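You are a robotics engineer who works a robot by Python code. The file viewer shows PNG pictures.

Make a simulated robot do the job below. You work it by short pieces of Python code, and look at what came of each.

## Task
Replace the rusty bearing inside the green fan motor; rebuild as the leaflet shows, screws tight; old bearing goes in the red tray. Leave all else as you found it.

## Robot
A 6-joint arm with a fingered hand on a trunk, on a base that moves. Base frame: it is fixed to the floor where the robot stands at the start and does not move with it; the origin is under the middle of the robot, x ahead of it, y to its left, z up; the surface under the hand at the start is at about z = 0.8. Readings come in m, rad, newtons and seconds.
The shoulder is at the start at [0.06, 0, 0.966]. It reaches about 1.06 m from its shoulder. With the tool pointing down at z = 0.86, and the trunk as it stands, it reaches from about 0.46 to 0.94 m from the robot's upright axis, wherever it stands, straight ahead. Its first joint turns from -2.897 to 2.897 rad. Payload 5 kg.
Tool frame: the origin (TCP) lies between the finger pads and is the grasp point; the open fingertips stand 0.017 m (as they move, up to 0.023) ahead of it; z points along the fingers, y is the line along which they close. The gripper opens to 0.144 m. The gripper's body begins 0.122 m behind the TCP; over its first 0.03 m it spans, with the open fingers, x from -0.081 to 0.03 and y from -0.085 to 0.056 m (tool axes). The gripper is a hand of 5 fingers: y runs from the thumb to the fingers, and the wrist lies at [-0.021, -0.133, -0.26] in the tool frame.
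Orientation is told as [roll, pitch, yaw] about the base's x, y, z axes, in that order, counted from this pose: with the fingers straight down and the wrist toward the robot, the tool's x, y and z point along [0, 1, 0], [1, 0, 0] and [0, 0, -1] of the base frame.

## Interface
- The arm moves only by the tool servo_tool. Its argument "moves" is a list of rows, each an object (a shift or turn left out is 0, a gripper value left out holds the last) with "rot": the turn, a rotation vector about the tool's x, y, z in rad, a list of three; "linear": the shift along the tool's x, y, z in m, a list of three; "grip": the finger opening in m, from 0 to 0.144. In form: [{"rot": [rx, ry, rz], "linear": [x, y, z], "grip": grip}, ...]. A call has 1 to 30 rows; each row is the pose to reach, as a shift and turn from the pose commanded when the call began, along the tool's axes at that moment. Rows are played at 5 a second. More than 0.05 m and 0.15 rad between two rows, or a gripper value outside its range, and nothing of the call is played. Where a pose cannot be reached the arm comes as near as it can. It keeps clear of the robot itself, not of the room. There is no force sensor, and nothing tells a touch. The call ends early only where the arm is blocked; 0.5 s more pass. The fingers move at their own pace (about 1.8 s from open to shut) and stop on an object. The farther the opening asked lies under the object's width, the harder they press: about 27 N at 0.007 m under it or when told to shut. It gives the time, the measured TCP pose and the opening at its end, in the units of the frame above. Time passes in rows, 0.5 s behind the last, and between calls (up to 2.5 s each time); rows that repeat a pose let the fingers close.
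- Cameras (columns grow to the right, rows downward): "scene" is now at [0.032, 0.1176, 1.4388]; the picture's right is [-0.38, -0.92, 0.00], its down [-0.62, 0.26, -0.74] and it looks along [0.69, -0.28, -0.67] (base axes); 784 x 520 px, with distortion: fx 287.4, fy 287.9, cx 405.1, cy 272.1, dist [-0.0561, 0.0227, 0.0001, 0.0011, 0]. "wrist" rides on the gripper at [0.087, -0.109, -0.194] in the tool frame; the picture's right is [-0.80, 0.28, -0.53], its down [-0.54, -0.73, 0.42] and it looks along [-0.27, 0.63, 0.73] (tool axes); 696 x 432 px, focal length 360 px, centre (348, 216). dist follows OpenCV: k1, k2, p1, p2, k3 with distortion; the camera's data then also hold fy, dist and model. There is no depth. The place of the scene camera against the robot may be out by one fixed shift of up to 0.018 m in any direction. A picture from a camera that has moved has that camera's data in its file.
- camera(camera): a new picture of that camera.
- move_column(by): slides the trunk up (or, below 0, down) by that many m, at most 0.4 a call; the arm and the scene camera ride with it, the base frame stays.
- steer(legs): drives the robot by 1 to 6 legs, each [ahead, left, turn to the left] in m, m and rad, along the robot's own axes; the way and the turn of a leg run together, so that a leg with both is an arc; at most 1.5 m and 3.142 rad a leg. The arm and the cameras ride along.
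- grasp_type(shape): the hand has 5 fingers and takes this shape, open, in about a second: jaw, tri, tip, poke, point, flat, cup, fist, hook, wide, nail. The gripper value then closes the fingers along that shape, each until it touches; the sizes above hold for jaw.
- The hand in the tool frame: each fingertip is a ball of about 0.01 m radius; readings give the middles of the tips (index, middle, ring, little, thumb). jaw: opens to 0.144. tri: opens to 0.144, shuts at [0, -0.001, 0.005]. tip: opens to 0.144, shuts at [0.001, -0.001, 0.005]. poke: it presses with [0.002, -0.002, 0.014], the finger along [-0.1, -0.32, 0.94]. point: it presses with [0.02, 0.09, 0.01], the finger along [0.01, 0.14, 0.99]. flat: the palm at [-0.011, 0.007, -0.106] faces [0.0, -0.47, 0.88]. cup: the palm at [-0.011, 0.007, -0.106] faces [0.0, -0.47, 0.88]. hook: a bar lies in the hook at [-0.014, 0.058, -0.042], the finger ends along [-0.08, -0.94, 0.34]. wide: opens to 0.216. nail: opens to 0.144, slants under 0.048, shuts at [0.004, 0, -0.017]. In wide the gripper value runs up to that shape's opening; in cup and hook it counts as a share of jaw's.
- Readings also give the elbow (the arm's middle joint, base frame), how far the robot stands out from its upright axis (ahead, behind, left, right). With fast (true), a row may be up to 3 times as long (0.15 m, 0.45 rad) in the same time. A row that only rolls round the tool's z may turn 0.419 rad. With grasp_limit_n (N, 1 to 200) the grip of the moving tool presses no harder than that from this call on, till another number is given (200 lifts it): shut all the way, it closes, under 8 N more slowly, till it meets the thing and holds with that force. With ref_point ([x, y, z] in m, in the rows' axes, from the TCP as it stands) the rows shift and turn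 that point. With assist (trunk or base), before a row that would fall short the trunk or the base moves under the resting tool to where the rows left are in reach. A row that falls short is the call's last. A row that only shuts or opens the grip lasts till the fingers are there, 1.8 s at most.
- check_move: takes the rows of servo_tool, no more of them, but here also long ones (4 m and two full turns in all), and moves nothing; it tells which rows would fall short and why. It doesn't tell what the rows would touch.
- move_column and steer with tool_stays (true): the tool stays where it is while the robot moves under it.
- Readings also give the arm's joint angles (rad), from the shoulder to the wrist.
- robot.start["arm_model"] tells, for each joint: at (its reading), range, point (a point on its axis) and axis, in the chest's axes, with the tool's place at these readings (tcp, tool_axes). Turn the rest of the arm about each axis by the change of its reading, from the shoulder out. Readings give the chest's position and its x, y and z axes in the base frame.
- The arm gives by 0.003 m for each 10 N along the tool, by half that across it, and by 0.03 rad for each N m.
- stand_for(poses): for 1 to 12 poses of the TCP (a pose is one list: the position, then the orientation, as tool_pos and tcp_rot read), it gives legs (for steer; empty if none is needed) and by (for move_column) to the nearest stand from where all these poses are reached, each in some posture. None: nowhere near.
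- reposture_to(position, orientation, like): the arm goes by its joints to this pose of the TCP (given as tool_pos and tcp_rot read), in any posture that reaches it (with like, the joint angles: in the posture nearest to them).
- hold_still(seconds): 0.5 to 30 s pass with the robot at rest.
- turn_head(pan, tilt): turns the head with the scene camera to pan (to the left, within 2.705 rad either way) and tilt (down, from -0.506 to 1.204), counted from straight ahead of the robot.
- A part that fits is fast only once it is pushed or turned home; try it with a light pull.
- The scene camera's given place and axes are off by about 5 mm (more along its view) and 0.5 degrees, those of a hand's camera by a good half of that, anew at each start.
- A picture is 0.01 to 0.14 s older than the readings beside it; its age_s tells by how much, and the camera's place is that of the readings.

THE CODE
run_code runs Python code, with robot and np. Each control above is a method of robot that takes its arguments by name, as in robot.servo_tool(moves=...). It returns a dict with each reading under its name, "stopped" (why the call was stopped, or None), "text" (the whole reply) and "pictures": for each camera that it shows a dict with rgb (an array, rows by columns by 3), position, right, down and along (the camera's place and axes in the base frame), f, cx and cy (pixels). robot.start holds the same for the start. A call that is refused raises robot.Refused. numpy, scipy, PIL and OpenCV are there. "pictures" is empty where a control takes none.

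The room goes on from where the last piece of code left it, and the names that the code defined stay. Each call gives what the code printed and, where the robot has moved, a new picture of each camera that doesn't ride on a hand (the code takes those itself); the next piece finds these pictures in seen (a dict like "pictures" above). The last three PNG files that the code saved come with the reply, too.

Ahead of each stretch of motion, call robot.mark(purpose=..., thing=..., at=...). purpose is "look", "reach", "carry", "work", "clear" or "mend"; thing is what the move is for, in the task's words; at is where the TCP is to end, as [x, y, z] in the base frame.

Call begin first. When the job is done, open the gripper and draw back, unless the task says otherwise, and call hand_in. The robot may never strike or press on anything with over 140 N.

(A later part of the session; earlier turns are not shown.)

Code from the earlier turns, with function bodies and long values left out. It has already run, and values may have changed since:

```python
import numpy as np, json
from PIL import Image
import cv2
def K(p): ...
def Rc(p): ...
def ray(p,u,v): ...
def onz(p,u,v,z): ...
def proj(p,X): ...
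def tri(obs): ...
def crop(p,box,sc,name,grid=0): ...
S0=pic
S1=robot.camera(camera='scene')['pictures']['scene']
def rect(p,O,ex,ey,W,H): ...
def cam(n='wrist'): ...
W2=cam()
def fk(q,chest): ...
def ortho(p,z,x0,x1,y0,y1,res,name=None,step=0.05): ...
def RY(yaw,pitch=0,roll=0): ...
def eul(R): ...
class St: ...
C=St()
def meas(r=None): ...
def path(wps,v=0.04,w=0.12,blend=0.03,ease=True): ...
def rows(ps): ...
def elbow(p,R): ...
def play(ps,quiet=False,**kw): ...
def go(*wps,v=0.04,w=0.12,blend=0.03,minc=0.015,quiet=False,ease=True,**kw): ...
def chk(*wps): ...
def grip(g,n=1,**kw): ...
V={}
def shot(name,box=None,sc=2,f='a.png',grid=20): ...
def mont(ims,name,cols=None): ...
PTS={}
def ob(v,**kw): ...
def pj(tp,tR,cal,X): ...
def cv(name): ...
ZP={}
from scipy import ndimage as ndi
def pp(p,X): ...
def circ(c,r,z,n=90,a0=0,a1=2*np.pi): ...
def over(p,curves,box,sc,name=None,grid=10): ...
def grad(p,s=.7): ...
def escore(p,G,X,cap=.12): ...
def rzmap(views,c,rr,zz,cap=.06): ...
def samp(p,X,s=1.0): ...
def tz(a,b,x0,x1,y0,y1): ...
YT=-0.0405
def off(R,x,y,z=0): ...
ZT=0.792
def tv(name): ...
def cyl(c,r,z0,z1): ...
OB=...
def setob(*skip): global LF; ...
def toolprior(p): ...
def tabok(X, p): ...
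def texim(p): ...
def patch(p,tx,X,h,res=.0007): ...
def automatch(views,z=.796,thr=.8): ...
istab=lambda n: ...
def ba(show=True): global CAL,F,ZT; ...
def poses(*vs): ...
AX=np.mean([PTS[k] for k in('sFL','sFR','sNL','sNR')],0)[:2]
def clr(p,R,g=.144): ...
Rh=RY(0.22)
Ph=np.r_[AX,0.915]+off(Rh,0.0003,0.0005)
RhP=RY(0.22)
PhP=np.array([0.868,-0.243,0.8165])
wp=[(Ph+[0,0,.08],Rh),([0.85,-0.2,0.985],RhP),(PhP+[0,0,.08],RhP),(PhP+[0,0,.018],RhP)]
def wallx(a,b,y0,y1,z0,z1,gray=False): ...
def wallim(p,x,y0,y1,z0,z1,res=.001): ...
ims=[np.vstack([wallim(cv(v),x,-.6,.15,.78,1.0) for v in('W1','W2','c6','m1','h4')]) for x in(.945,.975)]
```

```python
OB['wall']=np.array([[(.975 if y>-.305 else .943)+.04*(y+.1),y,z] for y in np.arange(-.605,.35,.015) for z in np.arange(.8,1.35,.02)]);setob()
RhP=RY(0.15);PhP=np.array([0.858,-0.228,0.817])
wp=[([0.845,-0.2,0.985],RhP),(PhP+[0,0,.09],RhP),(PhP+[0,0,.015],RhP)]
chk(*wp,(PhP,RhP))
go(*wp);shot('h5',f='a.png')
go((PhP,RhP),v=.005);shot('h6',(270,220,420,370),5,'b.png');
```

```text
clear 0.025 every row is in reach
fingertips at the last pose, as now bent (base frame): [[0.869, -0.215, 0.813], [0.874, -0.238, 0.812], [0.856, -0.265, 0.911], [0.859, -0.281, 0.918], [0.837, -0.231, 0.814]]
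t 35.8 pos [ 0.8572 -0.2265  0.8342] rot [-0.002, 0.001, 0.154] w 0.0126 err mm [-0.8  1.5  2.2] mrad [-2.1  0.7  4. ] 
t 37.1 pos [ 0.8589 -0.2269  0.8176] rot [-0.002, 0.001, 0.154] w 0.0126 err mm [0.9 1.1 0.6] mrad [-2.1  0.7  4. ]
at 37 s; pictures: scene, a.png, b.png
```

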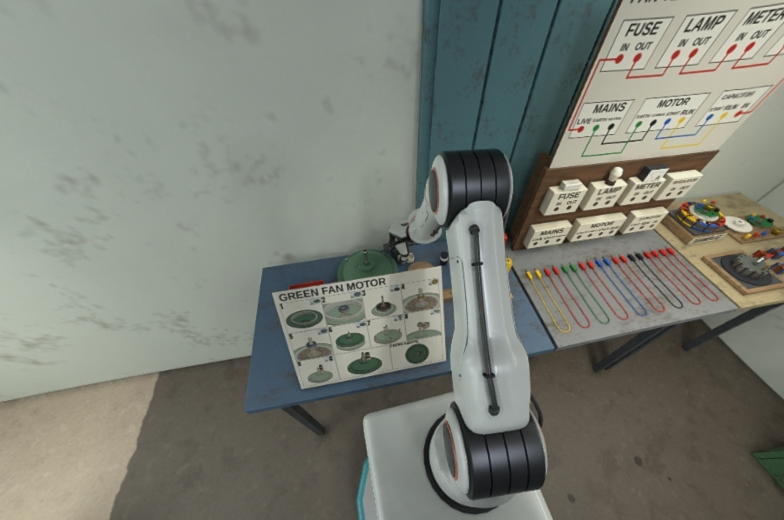

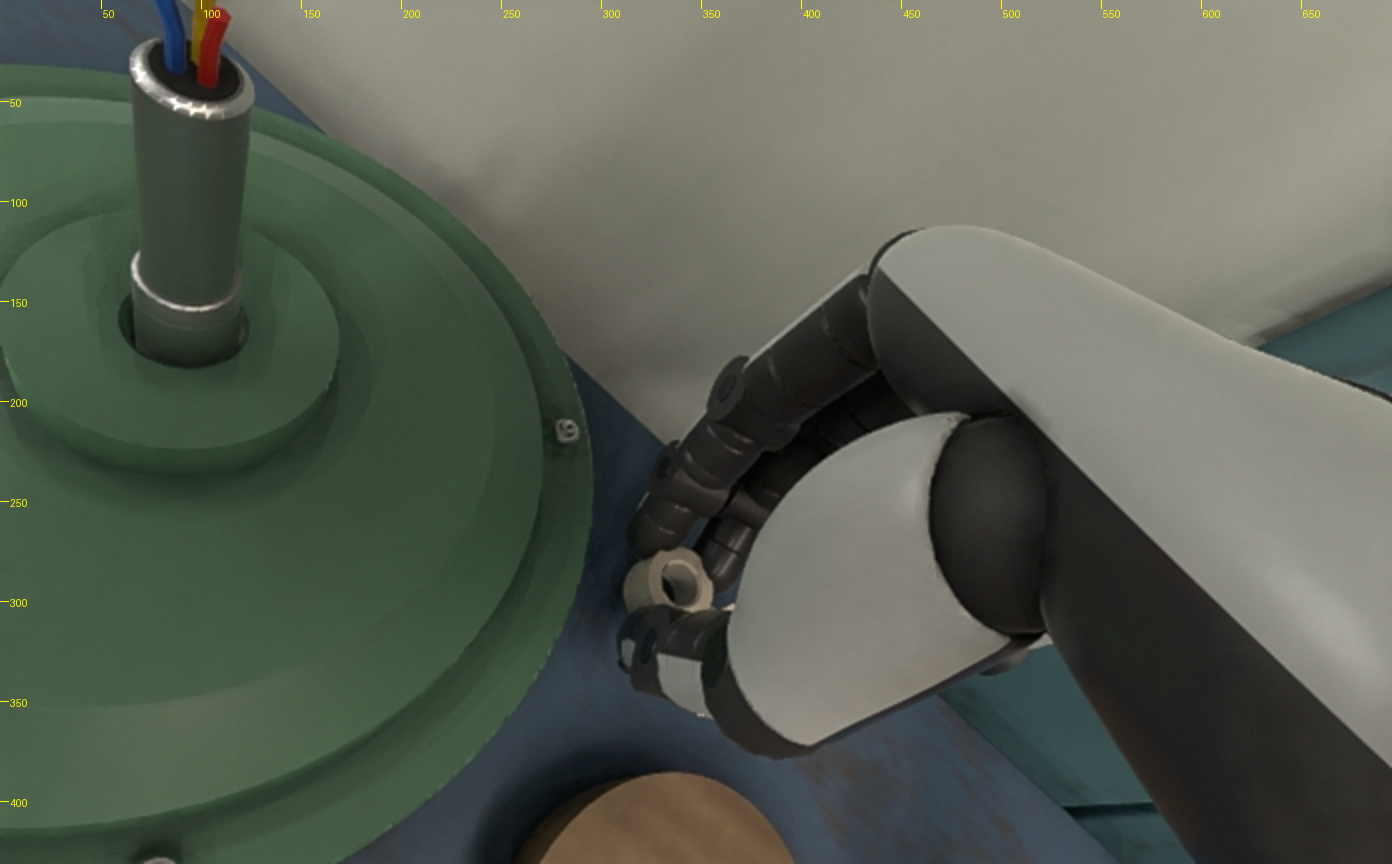

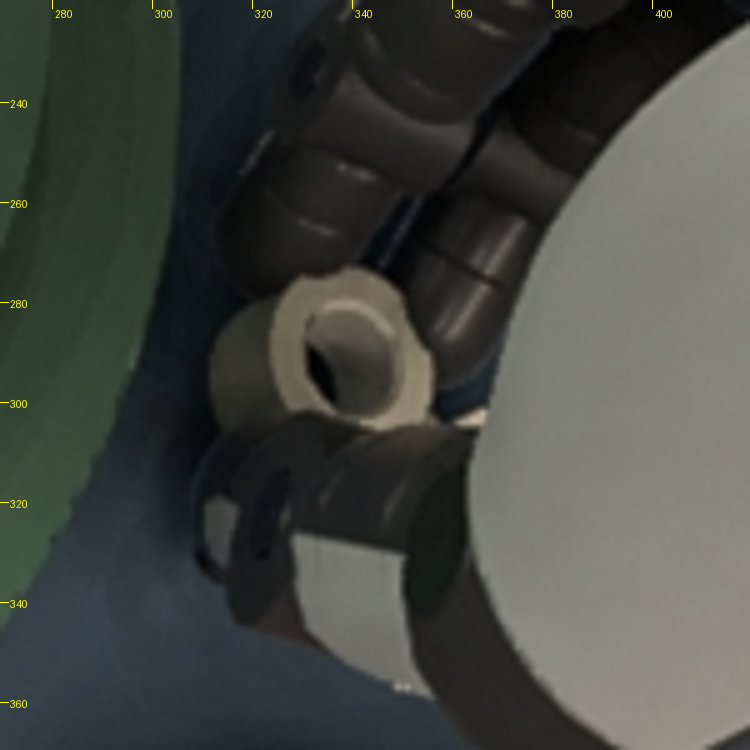

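```python
OB['shaft']=cyl(AX,.008,.88,.96);setob()
PhP=PhP-[0,0,.0015]
play([(PhP,RhP,0.0)]);shot('h7',f=None)
robot.mark(purpose='clear',thing='capacitor holder',at=(PhP+[0,0,.06]).tolist())
grip(0.04);shot('h8',f=None)
go((PhP+[0,0,.05],RhP),v=.025,ease=False);shot('h9',f='a.png')
robot.mark(purpose='reach',thing='red screwdriver',at=[0.695,-0.495,0.965])
Rd=RY(YT)
wp=[([0.83,-0.27,1.0],RY(.1),0.075),([0.76,-0.38,1.09],Rd),([0.695,-0.495,1.085],Rd)]
chk(*wp)
go(*wp);shot('d0',f='b.png');
```

```text
t 37.5 pos [ 0.8593 -0.2272  0.8168] rot [-0.002, 0.001, 0.151] w 0.0126 err mm [1.3 0.8 1.3] mrad [-2.1  0.7  1. ] 
t 39.0 pos [ 0.8591 -0.2271  0.8163] rot [0.0, 0.003, 0.153] w 0.0482 err mm [1.1 0.9 0.8] mrad [-0.5  3.   3. ] 
t 39.9 pos [ 0.8599 -0.2287  0.8654] rot [0.0, 0.001, 0.153] w 0.0386 err mm [ 1.9 -0.7 -0.1] mrad [-0.2  1.   3. ] 
clear 0.024 every row is in reach
fingertips at the last pose, as now bent (base frame): [[0.725, -0.485, 1.081], [0.724, -0.51, 1.081], [0.684, -0.53, 1.164], [0.681, -0.546, 1.174], [0.664, -0.495, 1.081]]
t 42.7 pos [ 0.6946 -0.4968  1.0848] rot [0.004, -0.002, -0.041] w 0.0743 err mm [-0.4 -1.8 -0.2] mrad [ 3.9 -2.2 -0.5]
at 43 s; pictures: scene, a.png, b.png
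```

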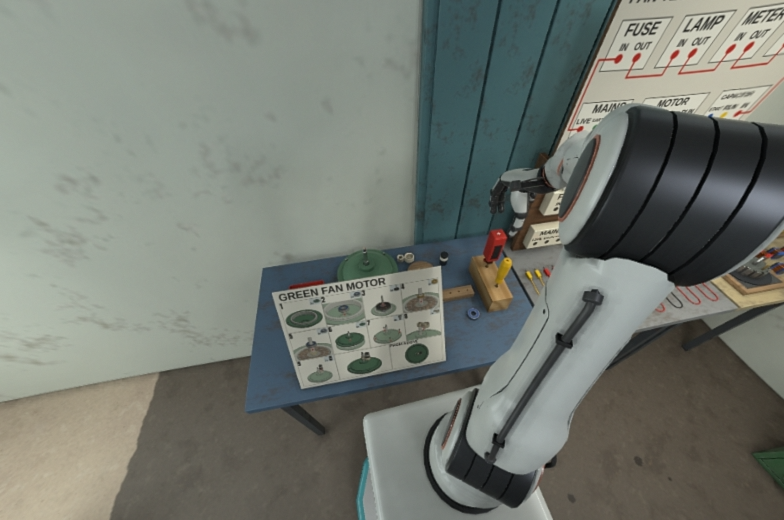

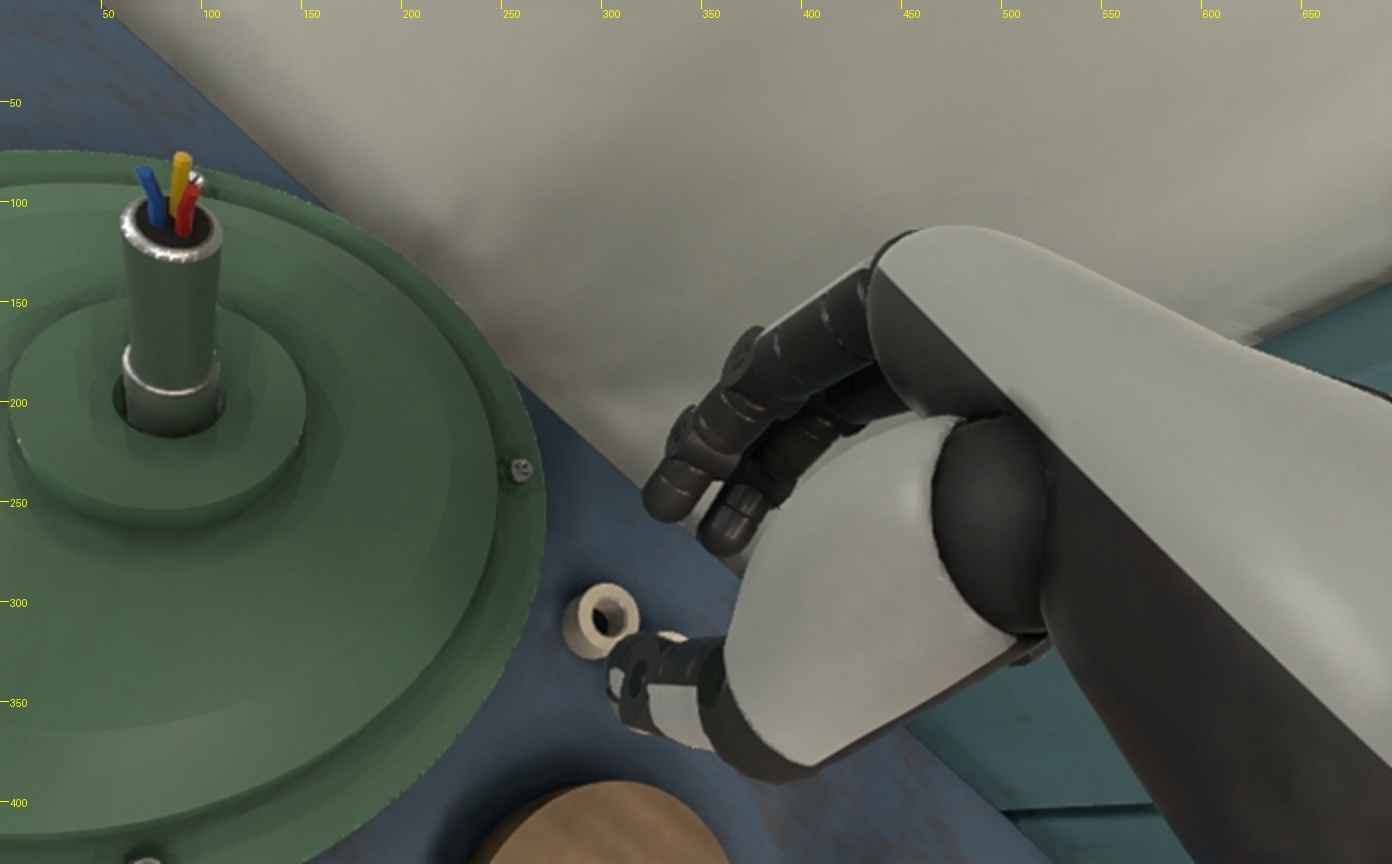

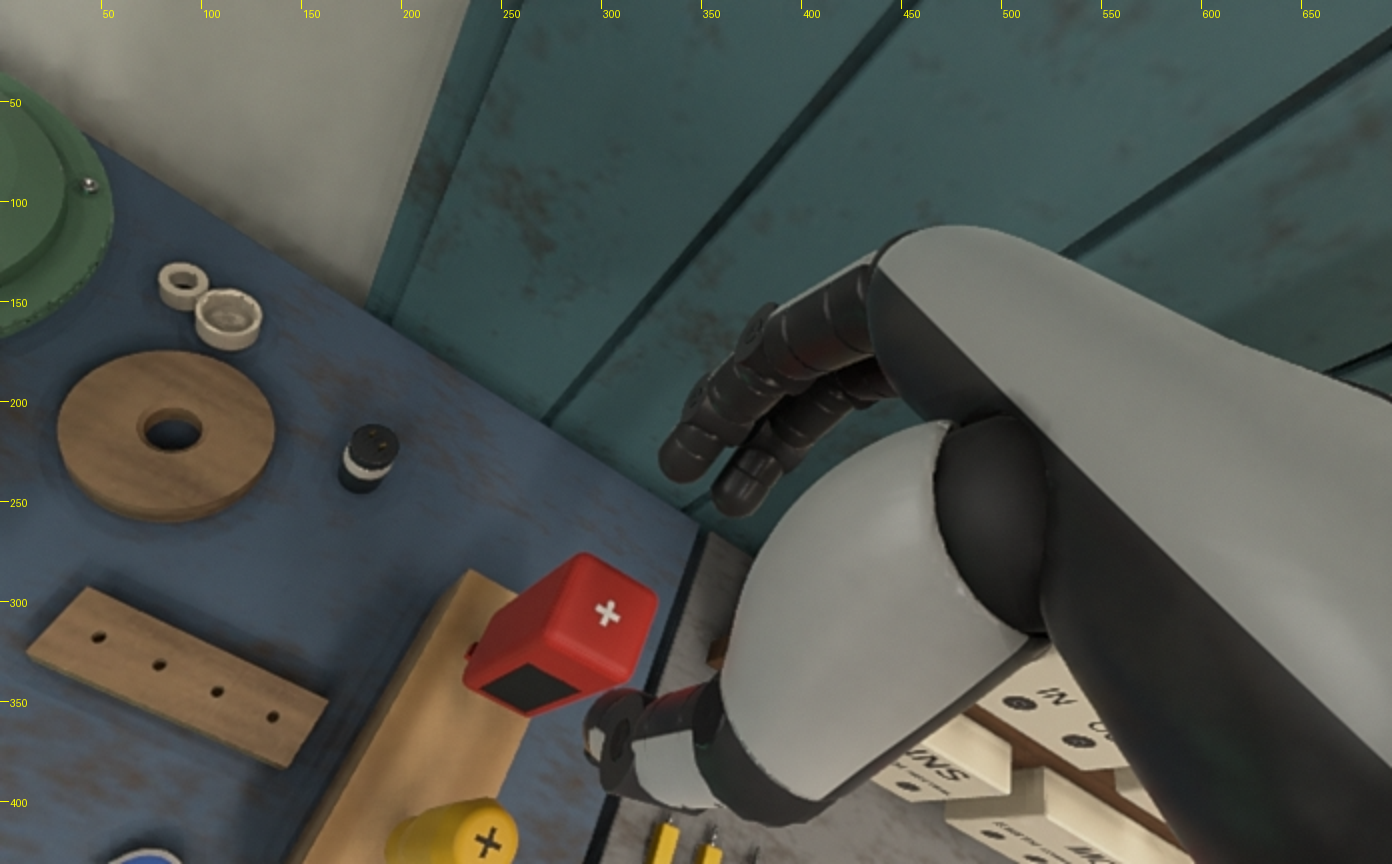

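```python
p=V['d0']
crop(p,(220,265,340,370),10,'a.png',10)
mont([crop(p,(35,305,150,372),8,None,10),crop(p,(55,120,200,255),5,None,10),crop(V['h9'],(245,220,275,250),14,None,5),crop(V['h5'],(268,200,298,230),14,None,5)],'b.png',2)
print(tabok)
```

```text
<function tabok at 0x7f2f0fe58a40>
at 43 s; pictures: a.png, b.png
```

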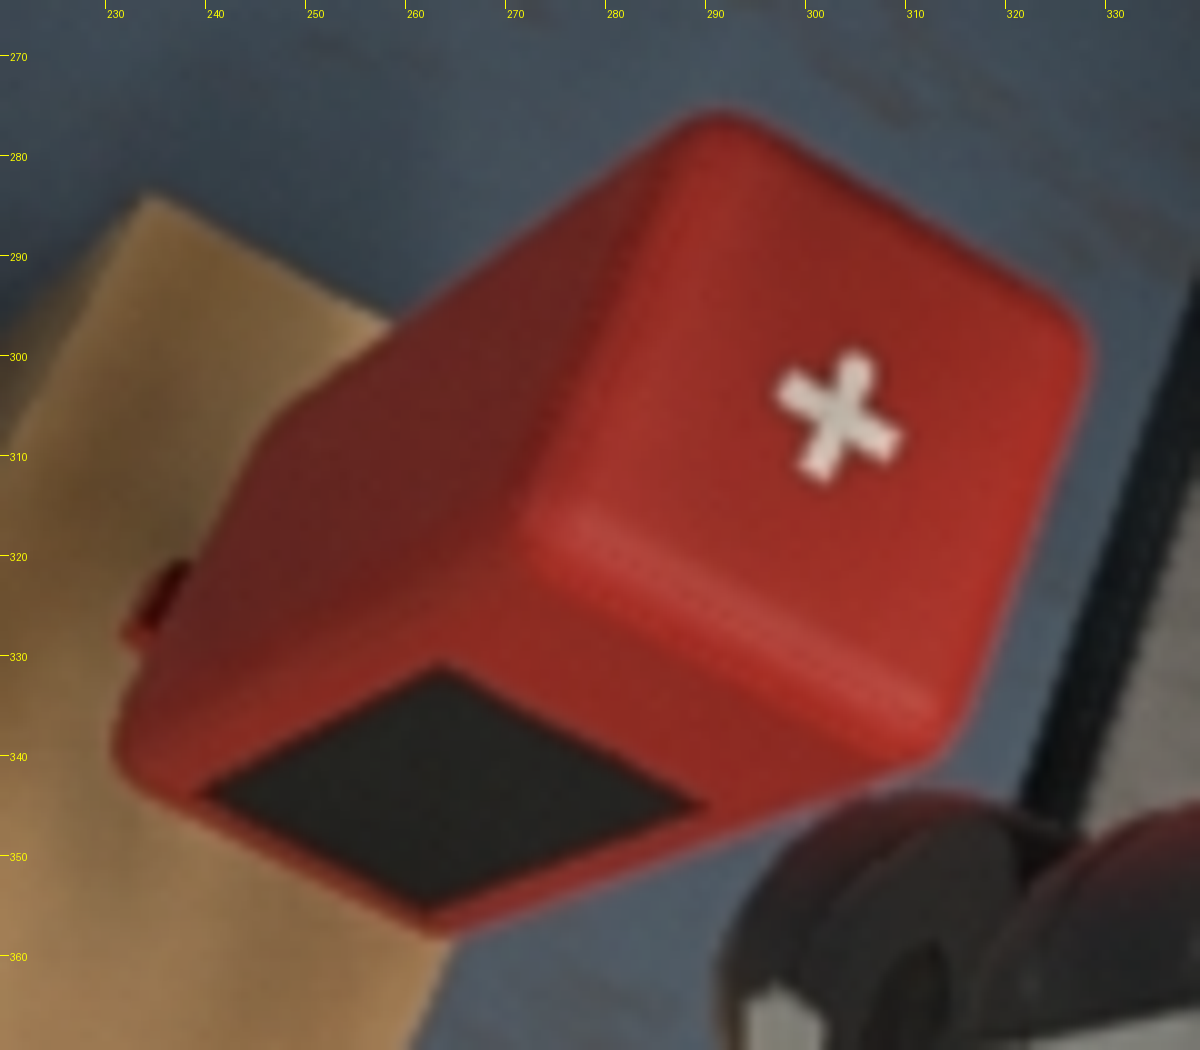

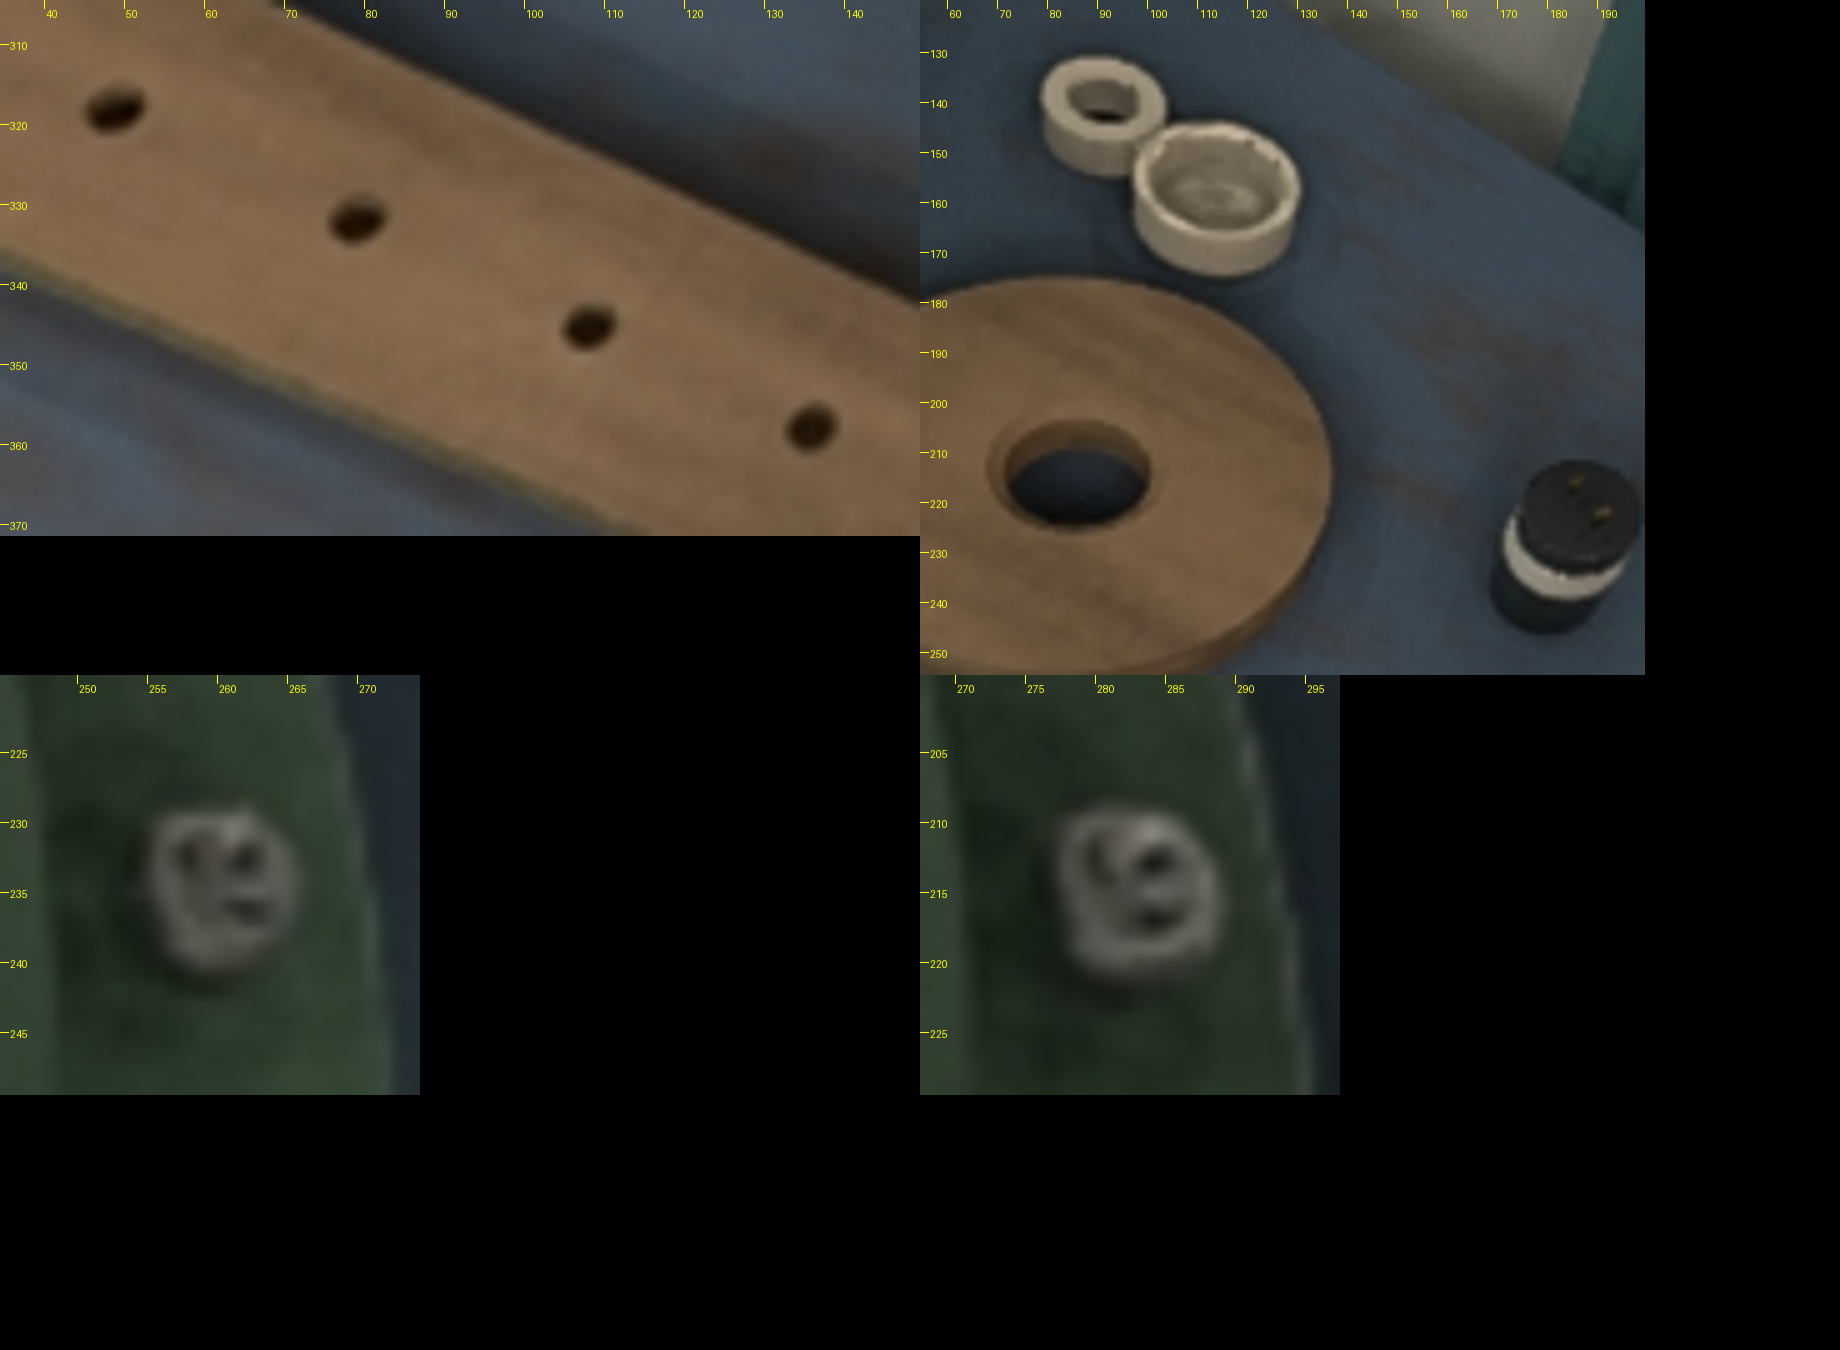

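```python
ob('d0',red=(303.4,306.1,.4),h1=(48.9,318,.4),h2=(79.1,331.7,.4),h3=(108.1,345.3,.4),h4=(135.9,357.8,.4),ring=(84.3,213.8,.8),capP=(186.3,221.5,.6),col=(91.1,139.3),cup=(113.8,156),sFR=(44.3,92),yel=(244,421),
   pTL=(263.4,330.5),pTR=(290.3,344.9),pBL=(238.7,343.8),pBR=(262.2,355.9),blk=(234.5,283.5))
ob('W2',pTL=(352.9,253.5),pTR=(367.4,263.9),pBL=(329.3,268.2),pBR=(343.2,277.7),blk=(314.9,237.7))
ob('h9',sFR=(260.7,234.2),col=(303.9,307.8,.8),shaft=(85.5,112.5,1));ob('h5',sFR=(283.3,214.6),shaft=(96,37,1.2))
ob('h0',sFL=(263.4,226),shaft=(323,297.7));ob('h4',sFL=(253,235.5),shaft=(306.3,306))
ZP['cup']=(.817,.001);ZP['bear']=(.811,.001);ZP['redhole']=(.869,.002);ZP['yelhole']=(.869,.002)
for k in('red','yel','redhole','yelhole','h1','h4'): PTS.pop(k)
automatch(['W1','W2','m1','m2','c0','c2','c3','c5','c6','h0','h4','h9','d0'],ZT)
ba();poses()
```

```text
40 Counter({'W2': 16, 'h0': 16, 'h4': 16, 'd0': 15, 'm2': 14, 'c2': 14, 'c3': 12, 'c6': 12, 'c0': 12, 'c5': 11, 'm1': 11})
cal [-2.  -1.7 -1.8  1.1 -1.4  0.3] sd [0.9 1.1 1.4 1.5 1.6 1.6] F 361.3 1.2 ZT 0.7992 0.0011 chi2 197.7 dof 300
bear [ 0.5662 -0.4047  0.811 ] [1.1 1.1 1. ] []
blk [ 0.7535 -0.4641  0.8681] [2.1 1.2 4.1] []
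cap [ 0.7989 -0.1287  0.9535] [1.1 0.9 1.6] []
capP [ 0.8033 -0.3806  0.8501] [0.9 1.  1.6] []
col [ 0.8585 -0.2285  0.8142] [1.3 0.9 2. ] []
cup [ 0.8521 -0.2615  0.817 ] [1.2 1.2 1. ] []
h1 [ 0.6564 -0.3247  0.8208] [1.  0.9 2.7] []
h2 [ 0.655  -0.3547  0.8217] [1.  0.9 2. ] []
h3 [ 0.6535 -0.3848  0.8224] [1.  0.9 2.1] []
h4 [ 0.6528 -0.4145  0.8204] [1.1 0.9 3. ] []
pBL [ 0.6782 -0.4842  0.932 ] [1.3 1.1 3. ] []
pBR [ 0.6771 -0.5095  0.9317] [1.3 1.3 3.1] []
pTL [ 0.6791 -0.485   0.9925] [1.4 1.2 2.7] []
pTR [ 0.6784 -0.511   0.9914] [1.4 1.4 2.8] []
red [ 0.6994 -0.499   1.0235] [1.6 1.3 2.8] []
redhole [ 0.6995 -0.4966  0.869 ] [1.7 1.4 2. ] []
ring [ 0.7672 -0.2839  0.8194] [0.9 0.9 1.8] [('d0', [0.9, -0.2])]
sFL [ 0.8726 -0.0298  0.8427] [1.3 0.8 1.8] []
sFR [ 0.8678 -0.1677  0.8414] [1.2 0.8 1.6] []
sNL [ 0.7356 -0.0245  0.8428] [1.  0.8 1.8] []
sNR [ 0.7301 -0.1616  0.8425] [1.  0.8 1.7] []
shaft [ 0.8009 -0.0959  0.9425] [1.  0.8 1.3] []
yel [ 0.6167 -0.4969  0.9935] [1.  1.1 2.2] []
yelhole [ 0.6142 -0.493   0.869 ] [1.4 1.3 2. ] []
m1 fit-cmd [-0.4 -0.4 -0.9] [-3.7  5.7  2. ] meas-cmd [ 0.8  0.6 -0.7]
m2 fit-cmd [-0.1 -0.9  0.8] [-0.2 -0.4  1.6] meas-cmd [ 0.4 -0.2  0.9]
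c0 fit-cmd [-0.  -0.5  1.8] [ 0.8 -0.4  2.7] meas-cmd [-0.1 -0.5  1.5]
c2 fit-cmd [-0.3 -0.4 -1. ] [-1.3 -1.1  1.4] meas-cmd [-0.5 -0.9 -1.1]
c3 fit-cmd [-1.6 -2.6  0.2] [ 2.  -0.1  3.1] meas-cmd [-0.2 -3.4  1.2]
c5 fit-cmd [-0.2 -3.   0.7] [ 1.6 -1.2  2.2] meas-cmd [-0.4 -3.2  0.5]
c6 fit-cmd [ 0.1 -2.5  1.3] [ 0.9 -1.3  2.2] meas-cmd [ 0.4 -2.2  1.1]
d0 fit-cmd [-0.9 -1.9 -0.5] [ 4.6 -1.2  0.2] meas-cmd [-0.4 -1.8 -0.2]
h0 fit-cmd [-0.8 -0.9 -0.6] [-4.9  3.2  1.8] meas-cmd [0.1 0.4 0.1]
h4 fit-cmd [ 0.7 -2.   0.7] [-1.9  1.   0.6] meas-cmd [ 0.1 -1.1 -0.3]
h5 fit-cmd [-0.9  1.1  1.1] [-1.3 -0.2  3.8] meas-cmd [-0.8  1.5  2.2]
h9 fit-cmd [ 0.5 -0.7 -0. ] [-0.8  0.7  3.2] meas-cmd [ 1.9 -0.7 -0.1]
at 43 s; pictures: none, as the robot has not moved
```

```python
def onx(p,u,v,x):
    r=ray(p,u,v);o=p['position'];return o+r*(x-o[0])/r[0]
p=tv('c0')
print('g=.048 IP disc',onx(p,316,349,.011),'back of joint',onx(p,312,372,0),onx(p,335,381,0),'MCP',onx(p,385,398,0),onx(p,410,390,0))
crop(V['c0'],(280,300,480,432),6,'a.png',10);
print([ (k,V[k]['w']) for k in V if 'w' in V[k]])
```

```text
g=.048 IP disc [ 0.011  -0.0494 -0.0224] back of joint [ 0.     -0.0543 -0.002 ] [ 0.     -0.0618 -0.0316] MCP [ 0.     -0.0718 -0.0746] [ 0.     -0.0698 -0.0883]
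[('m1', 0.0694), ('m2', 0.0593), ('c0', 0.0482), ('c1', 0.0185), ('c2', 0.0165), ('c3', 0.0165), ('c4', 0.0168), ('c5', 0.0496), ('c6', 0.0496), ('h0', 0.041), ('h1', 0.041), ('h2', 0.0139), ('h3', 0.012), ('h4', 0.0121), ('h5', 0.0126), ('h6', 0.0126), ('h7', 0.0126), ('h8', 0.0482), ('h9', 0.0386), ('d0', 0.0743)]
at 43 s; pictures: a.png
```

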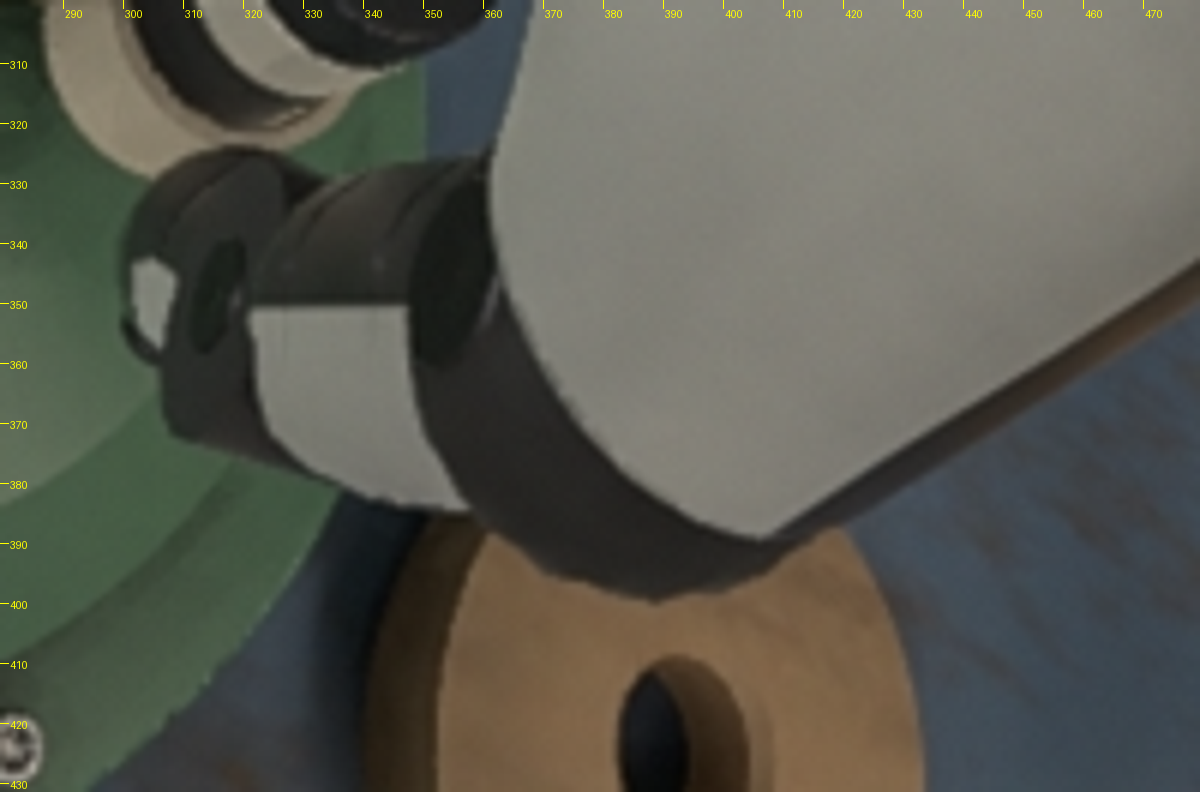

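```python
Rd=RY(YT);Pd=np.array([0.6993,-0.4962,0.963])
setob('red','yel')
go((Pd+[0,0,.095],Rd,0.054),(Pd+[0,0,.07],Rd),v=.012,ease=False);shot('d1',(220,200,420,400),4,'a.png')
print(C.last['fingertips'])
go((Pd,Rd),v=.02);shot('d2',(220,200,420,400),4,'b.png');
```

```text
t 44.1 pos [ 0.6986 -0.4962  1.0336] rot [0.002, 0.002, -0.043] w 0.0545 err mm [-0.7  0.   0.6] mrad [ 2.1  1.9 -2.5] 
[[0.0118, 0.0369, 0.0063], [-0.0133, 0.0373, 0.0049], [-0.035, -0.0101, -0.0781], [-0.0518, -0.0119, -0.088], [0.0004, -0.038, 0.0038]]
t 45.5 pos [ 0.6987 -0.4993  0.9635] rot [0.002, 0.002, -0.043] w 0.0545 err mm [-0.6 -3.1  0.5] mrad [ 2.1  1.9 -2.5]
at 46 s; pictures: scene, a.png, b.png
```

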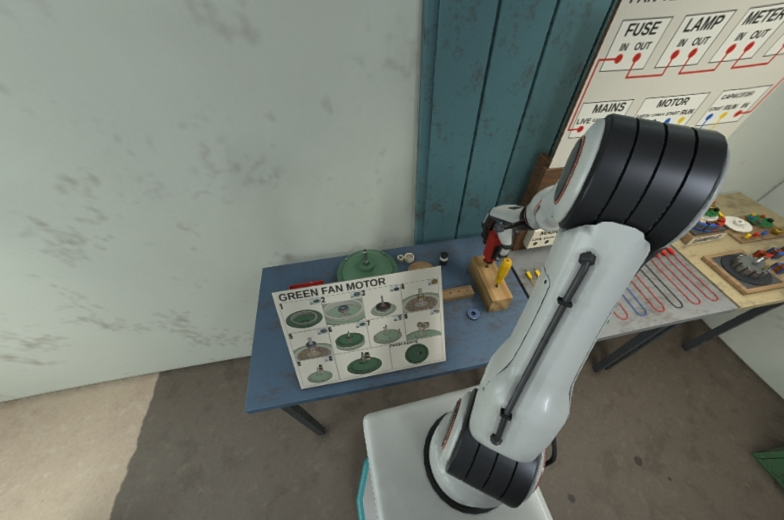

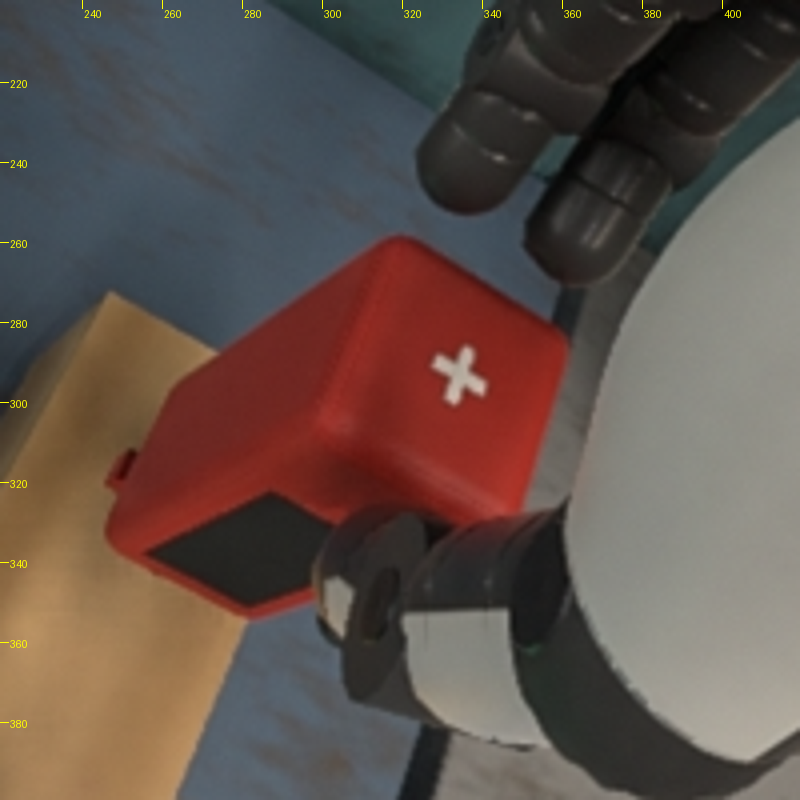

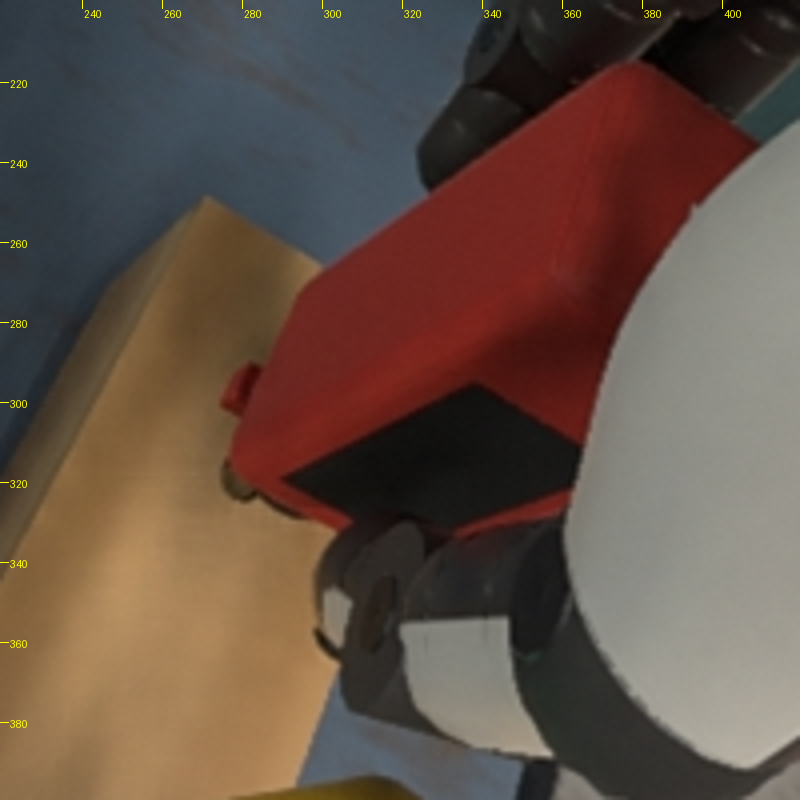

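```python
S3=cam('scene')
def br(im,k=1.6): return Image.fromarray(np.clip(np.asarray(im).astype(float)*k,0,255).astype(np.uint8))
mont([br(crop(V['d2'],(262,280,312,335),11,None,10)),br(crop(V['d1'],(235,300,285,355),11,None,10)),br(crop(W2,(310,245,360,290),11,None,10)),br(crop(S3,(470,235,520,280),11,None,10)),br(crop(S0,(480,205,520,240),14,None,10)),br(crop(S1,(620,290,660,325),14,None,10))],'a.png',3)
ob('d1',red=(334.2,293,.4),pTL=(287,322.1),pBL=(255.5,337.4),pBR=(281.5,351.5),blk=(246.8,272))
ob('d2',pTL=(338.3,294.9),pBL=(289.6,319),blk=(271,248.3))
automatch(['W1','W2','m1','m2','c0','c2','c3','c5','c6','h0','h4','h9','d0','d1','d2'],ZT)
ba(['red','pTL','pTR','pBL','pBR','redhole']);poses('d1','d2')
print('tab',tri([(cv('d2'),275,299),(cv('d1'),246.5,319.5),(cv('W2'),320.8,262),(cv('d0'),232,328)]))
```

```text
45 Counter({'d0': 20, 'd1': 19, 'h0': 17, 'd2': 17, 'h4': 17, 'W2': 16, 'm2': 15, 'c2': 14, 'c0': 12, 'c6': 12, 'c3': 11, 'c5': 11, 'm1': 11})
cal [-1.9 -1.4 -1.4  0.7 -1.1 -0.4] sd [0.9 1.  1.3 1.4 1.5 1.4] F 360.9 1.0 ZT 0.7993 0.0011 chi2 347.6 dof 388
pBL [ 0.6782 -0.4843  0.9314] [1.2 1.  2.6] []
pBR [ 0.6768 -0.5094  0.932 ] [1.2 1.2 3. ] []
pTL [ 0.6782 -0.4847  0.9939] [1.2 1.  2.1] []
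pTR [ 0.6782 -0.5109  0.9916] [1.4 1.3 2.8] []
red [ 0.6991 -0.4989  1.0235] [1.5 1.3 2.6] []
redhole [ 0.6994 -0.4967  0.869 ] [1.7 1.3 2. ] []
d1 fit-cmd [-1.3 -1.1  0.5] [ 2.2  1.8 -1.3] meas-cmd [-0.7  0.   0.6]
d2 fit-cmd [-1.1 -2.2  0.4] [ 2.   1.8 -0.6] meas-cmd [-0.6 -3.1  0.5]
tab (array([ 0.6965, -0.4772,  0.9049]), [[0.5, 0.7], [-0.0, 0.4], [-0.3, -0.4], [0.2, -0.2]])
at 46 s; pictures: a.png
```

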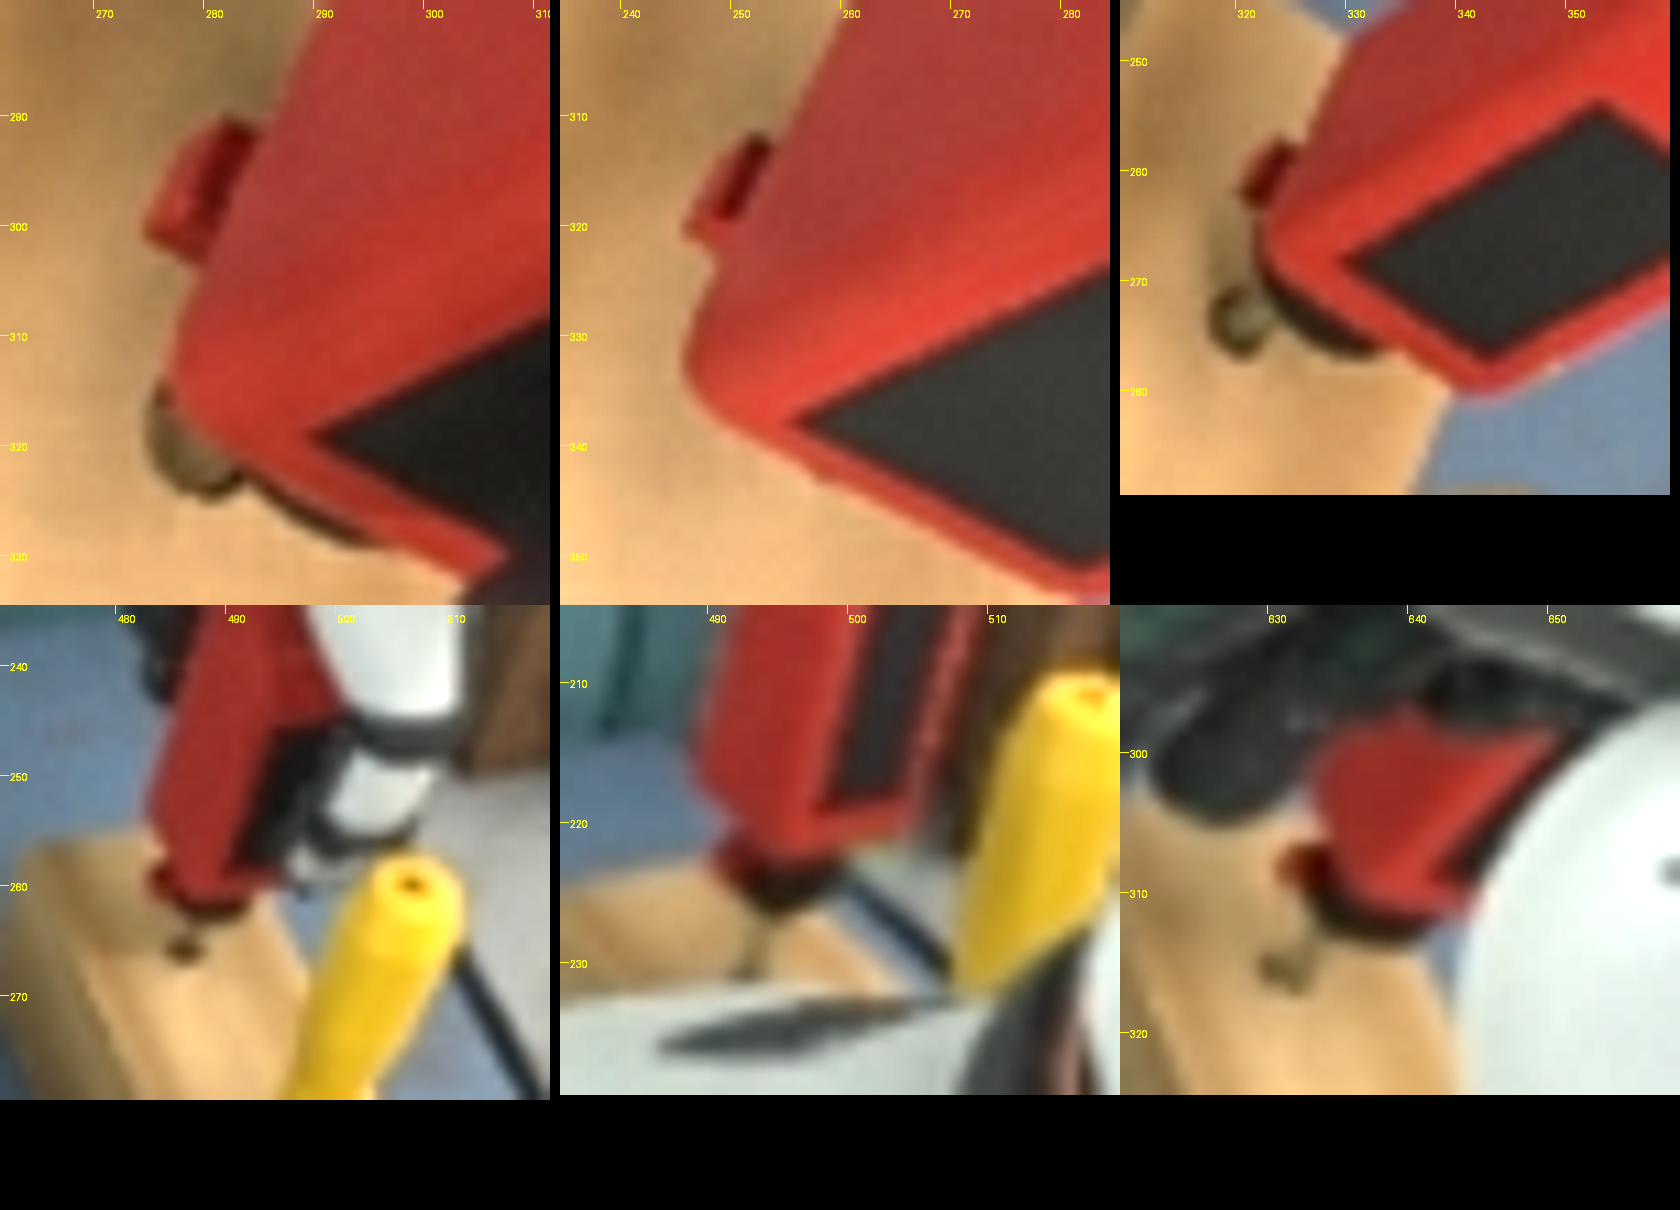

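```python
r=grip(0.0,grasp_limit_n=40);print(r['fingertips']);shot('d3',(220,200,420,400),4,'a.png')
robot.mark(purpose='carry',thing='red screwdriver',at=[0.699,-0.496,1.06])
go((Pd+[0,0,.095],Rd),v=.02);shot('d4',(220,200,420,400),4,'b.png');S4=cam('scene');crop(S4,(450,190,540,290),10,'c.png',10);print(C.last['fingertips'])
```

```text
t 47.0 pos [ 0.6986 -0.4993  0.9632] rot [0.0, 0.0, -0.043] w 0.0381 err mm [-0.7 -3.1  0.2] mrad [ 0.   0.  -2.5] 
[[0.0117, 0.0276, 0.0047], [-0.0129, 0.0274, 0.0051], [-0.036, -0.0099, -0.0868], [-0.0512, -0.0098, -0.0951], [0.0005, -0.0294, 0.0041]]
t 48.6 pos [ 0.6985 -0.4977  1.0583] rot [0.0, 0.0, -0.043] w 0.0377 err mm [-0.8 -1.5  0.3] mrad [ 0.   0.  -2.5] 
[[0.0117, 0.0276, 0.0047], [-0.0129, 0.0274, 0.0051], [-0.0352, -0.0072, -0.093], [-0.0517, -0.0083, -0.1003], [0.0005, -0.0294, 0.0041]]
at 49 s; pictures: scene, a.png, b.png, c.png
```

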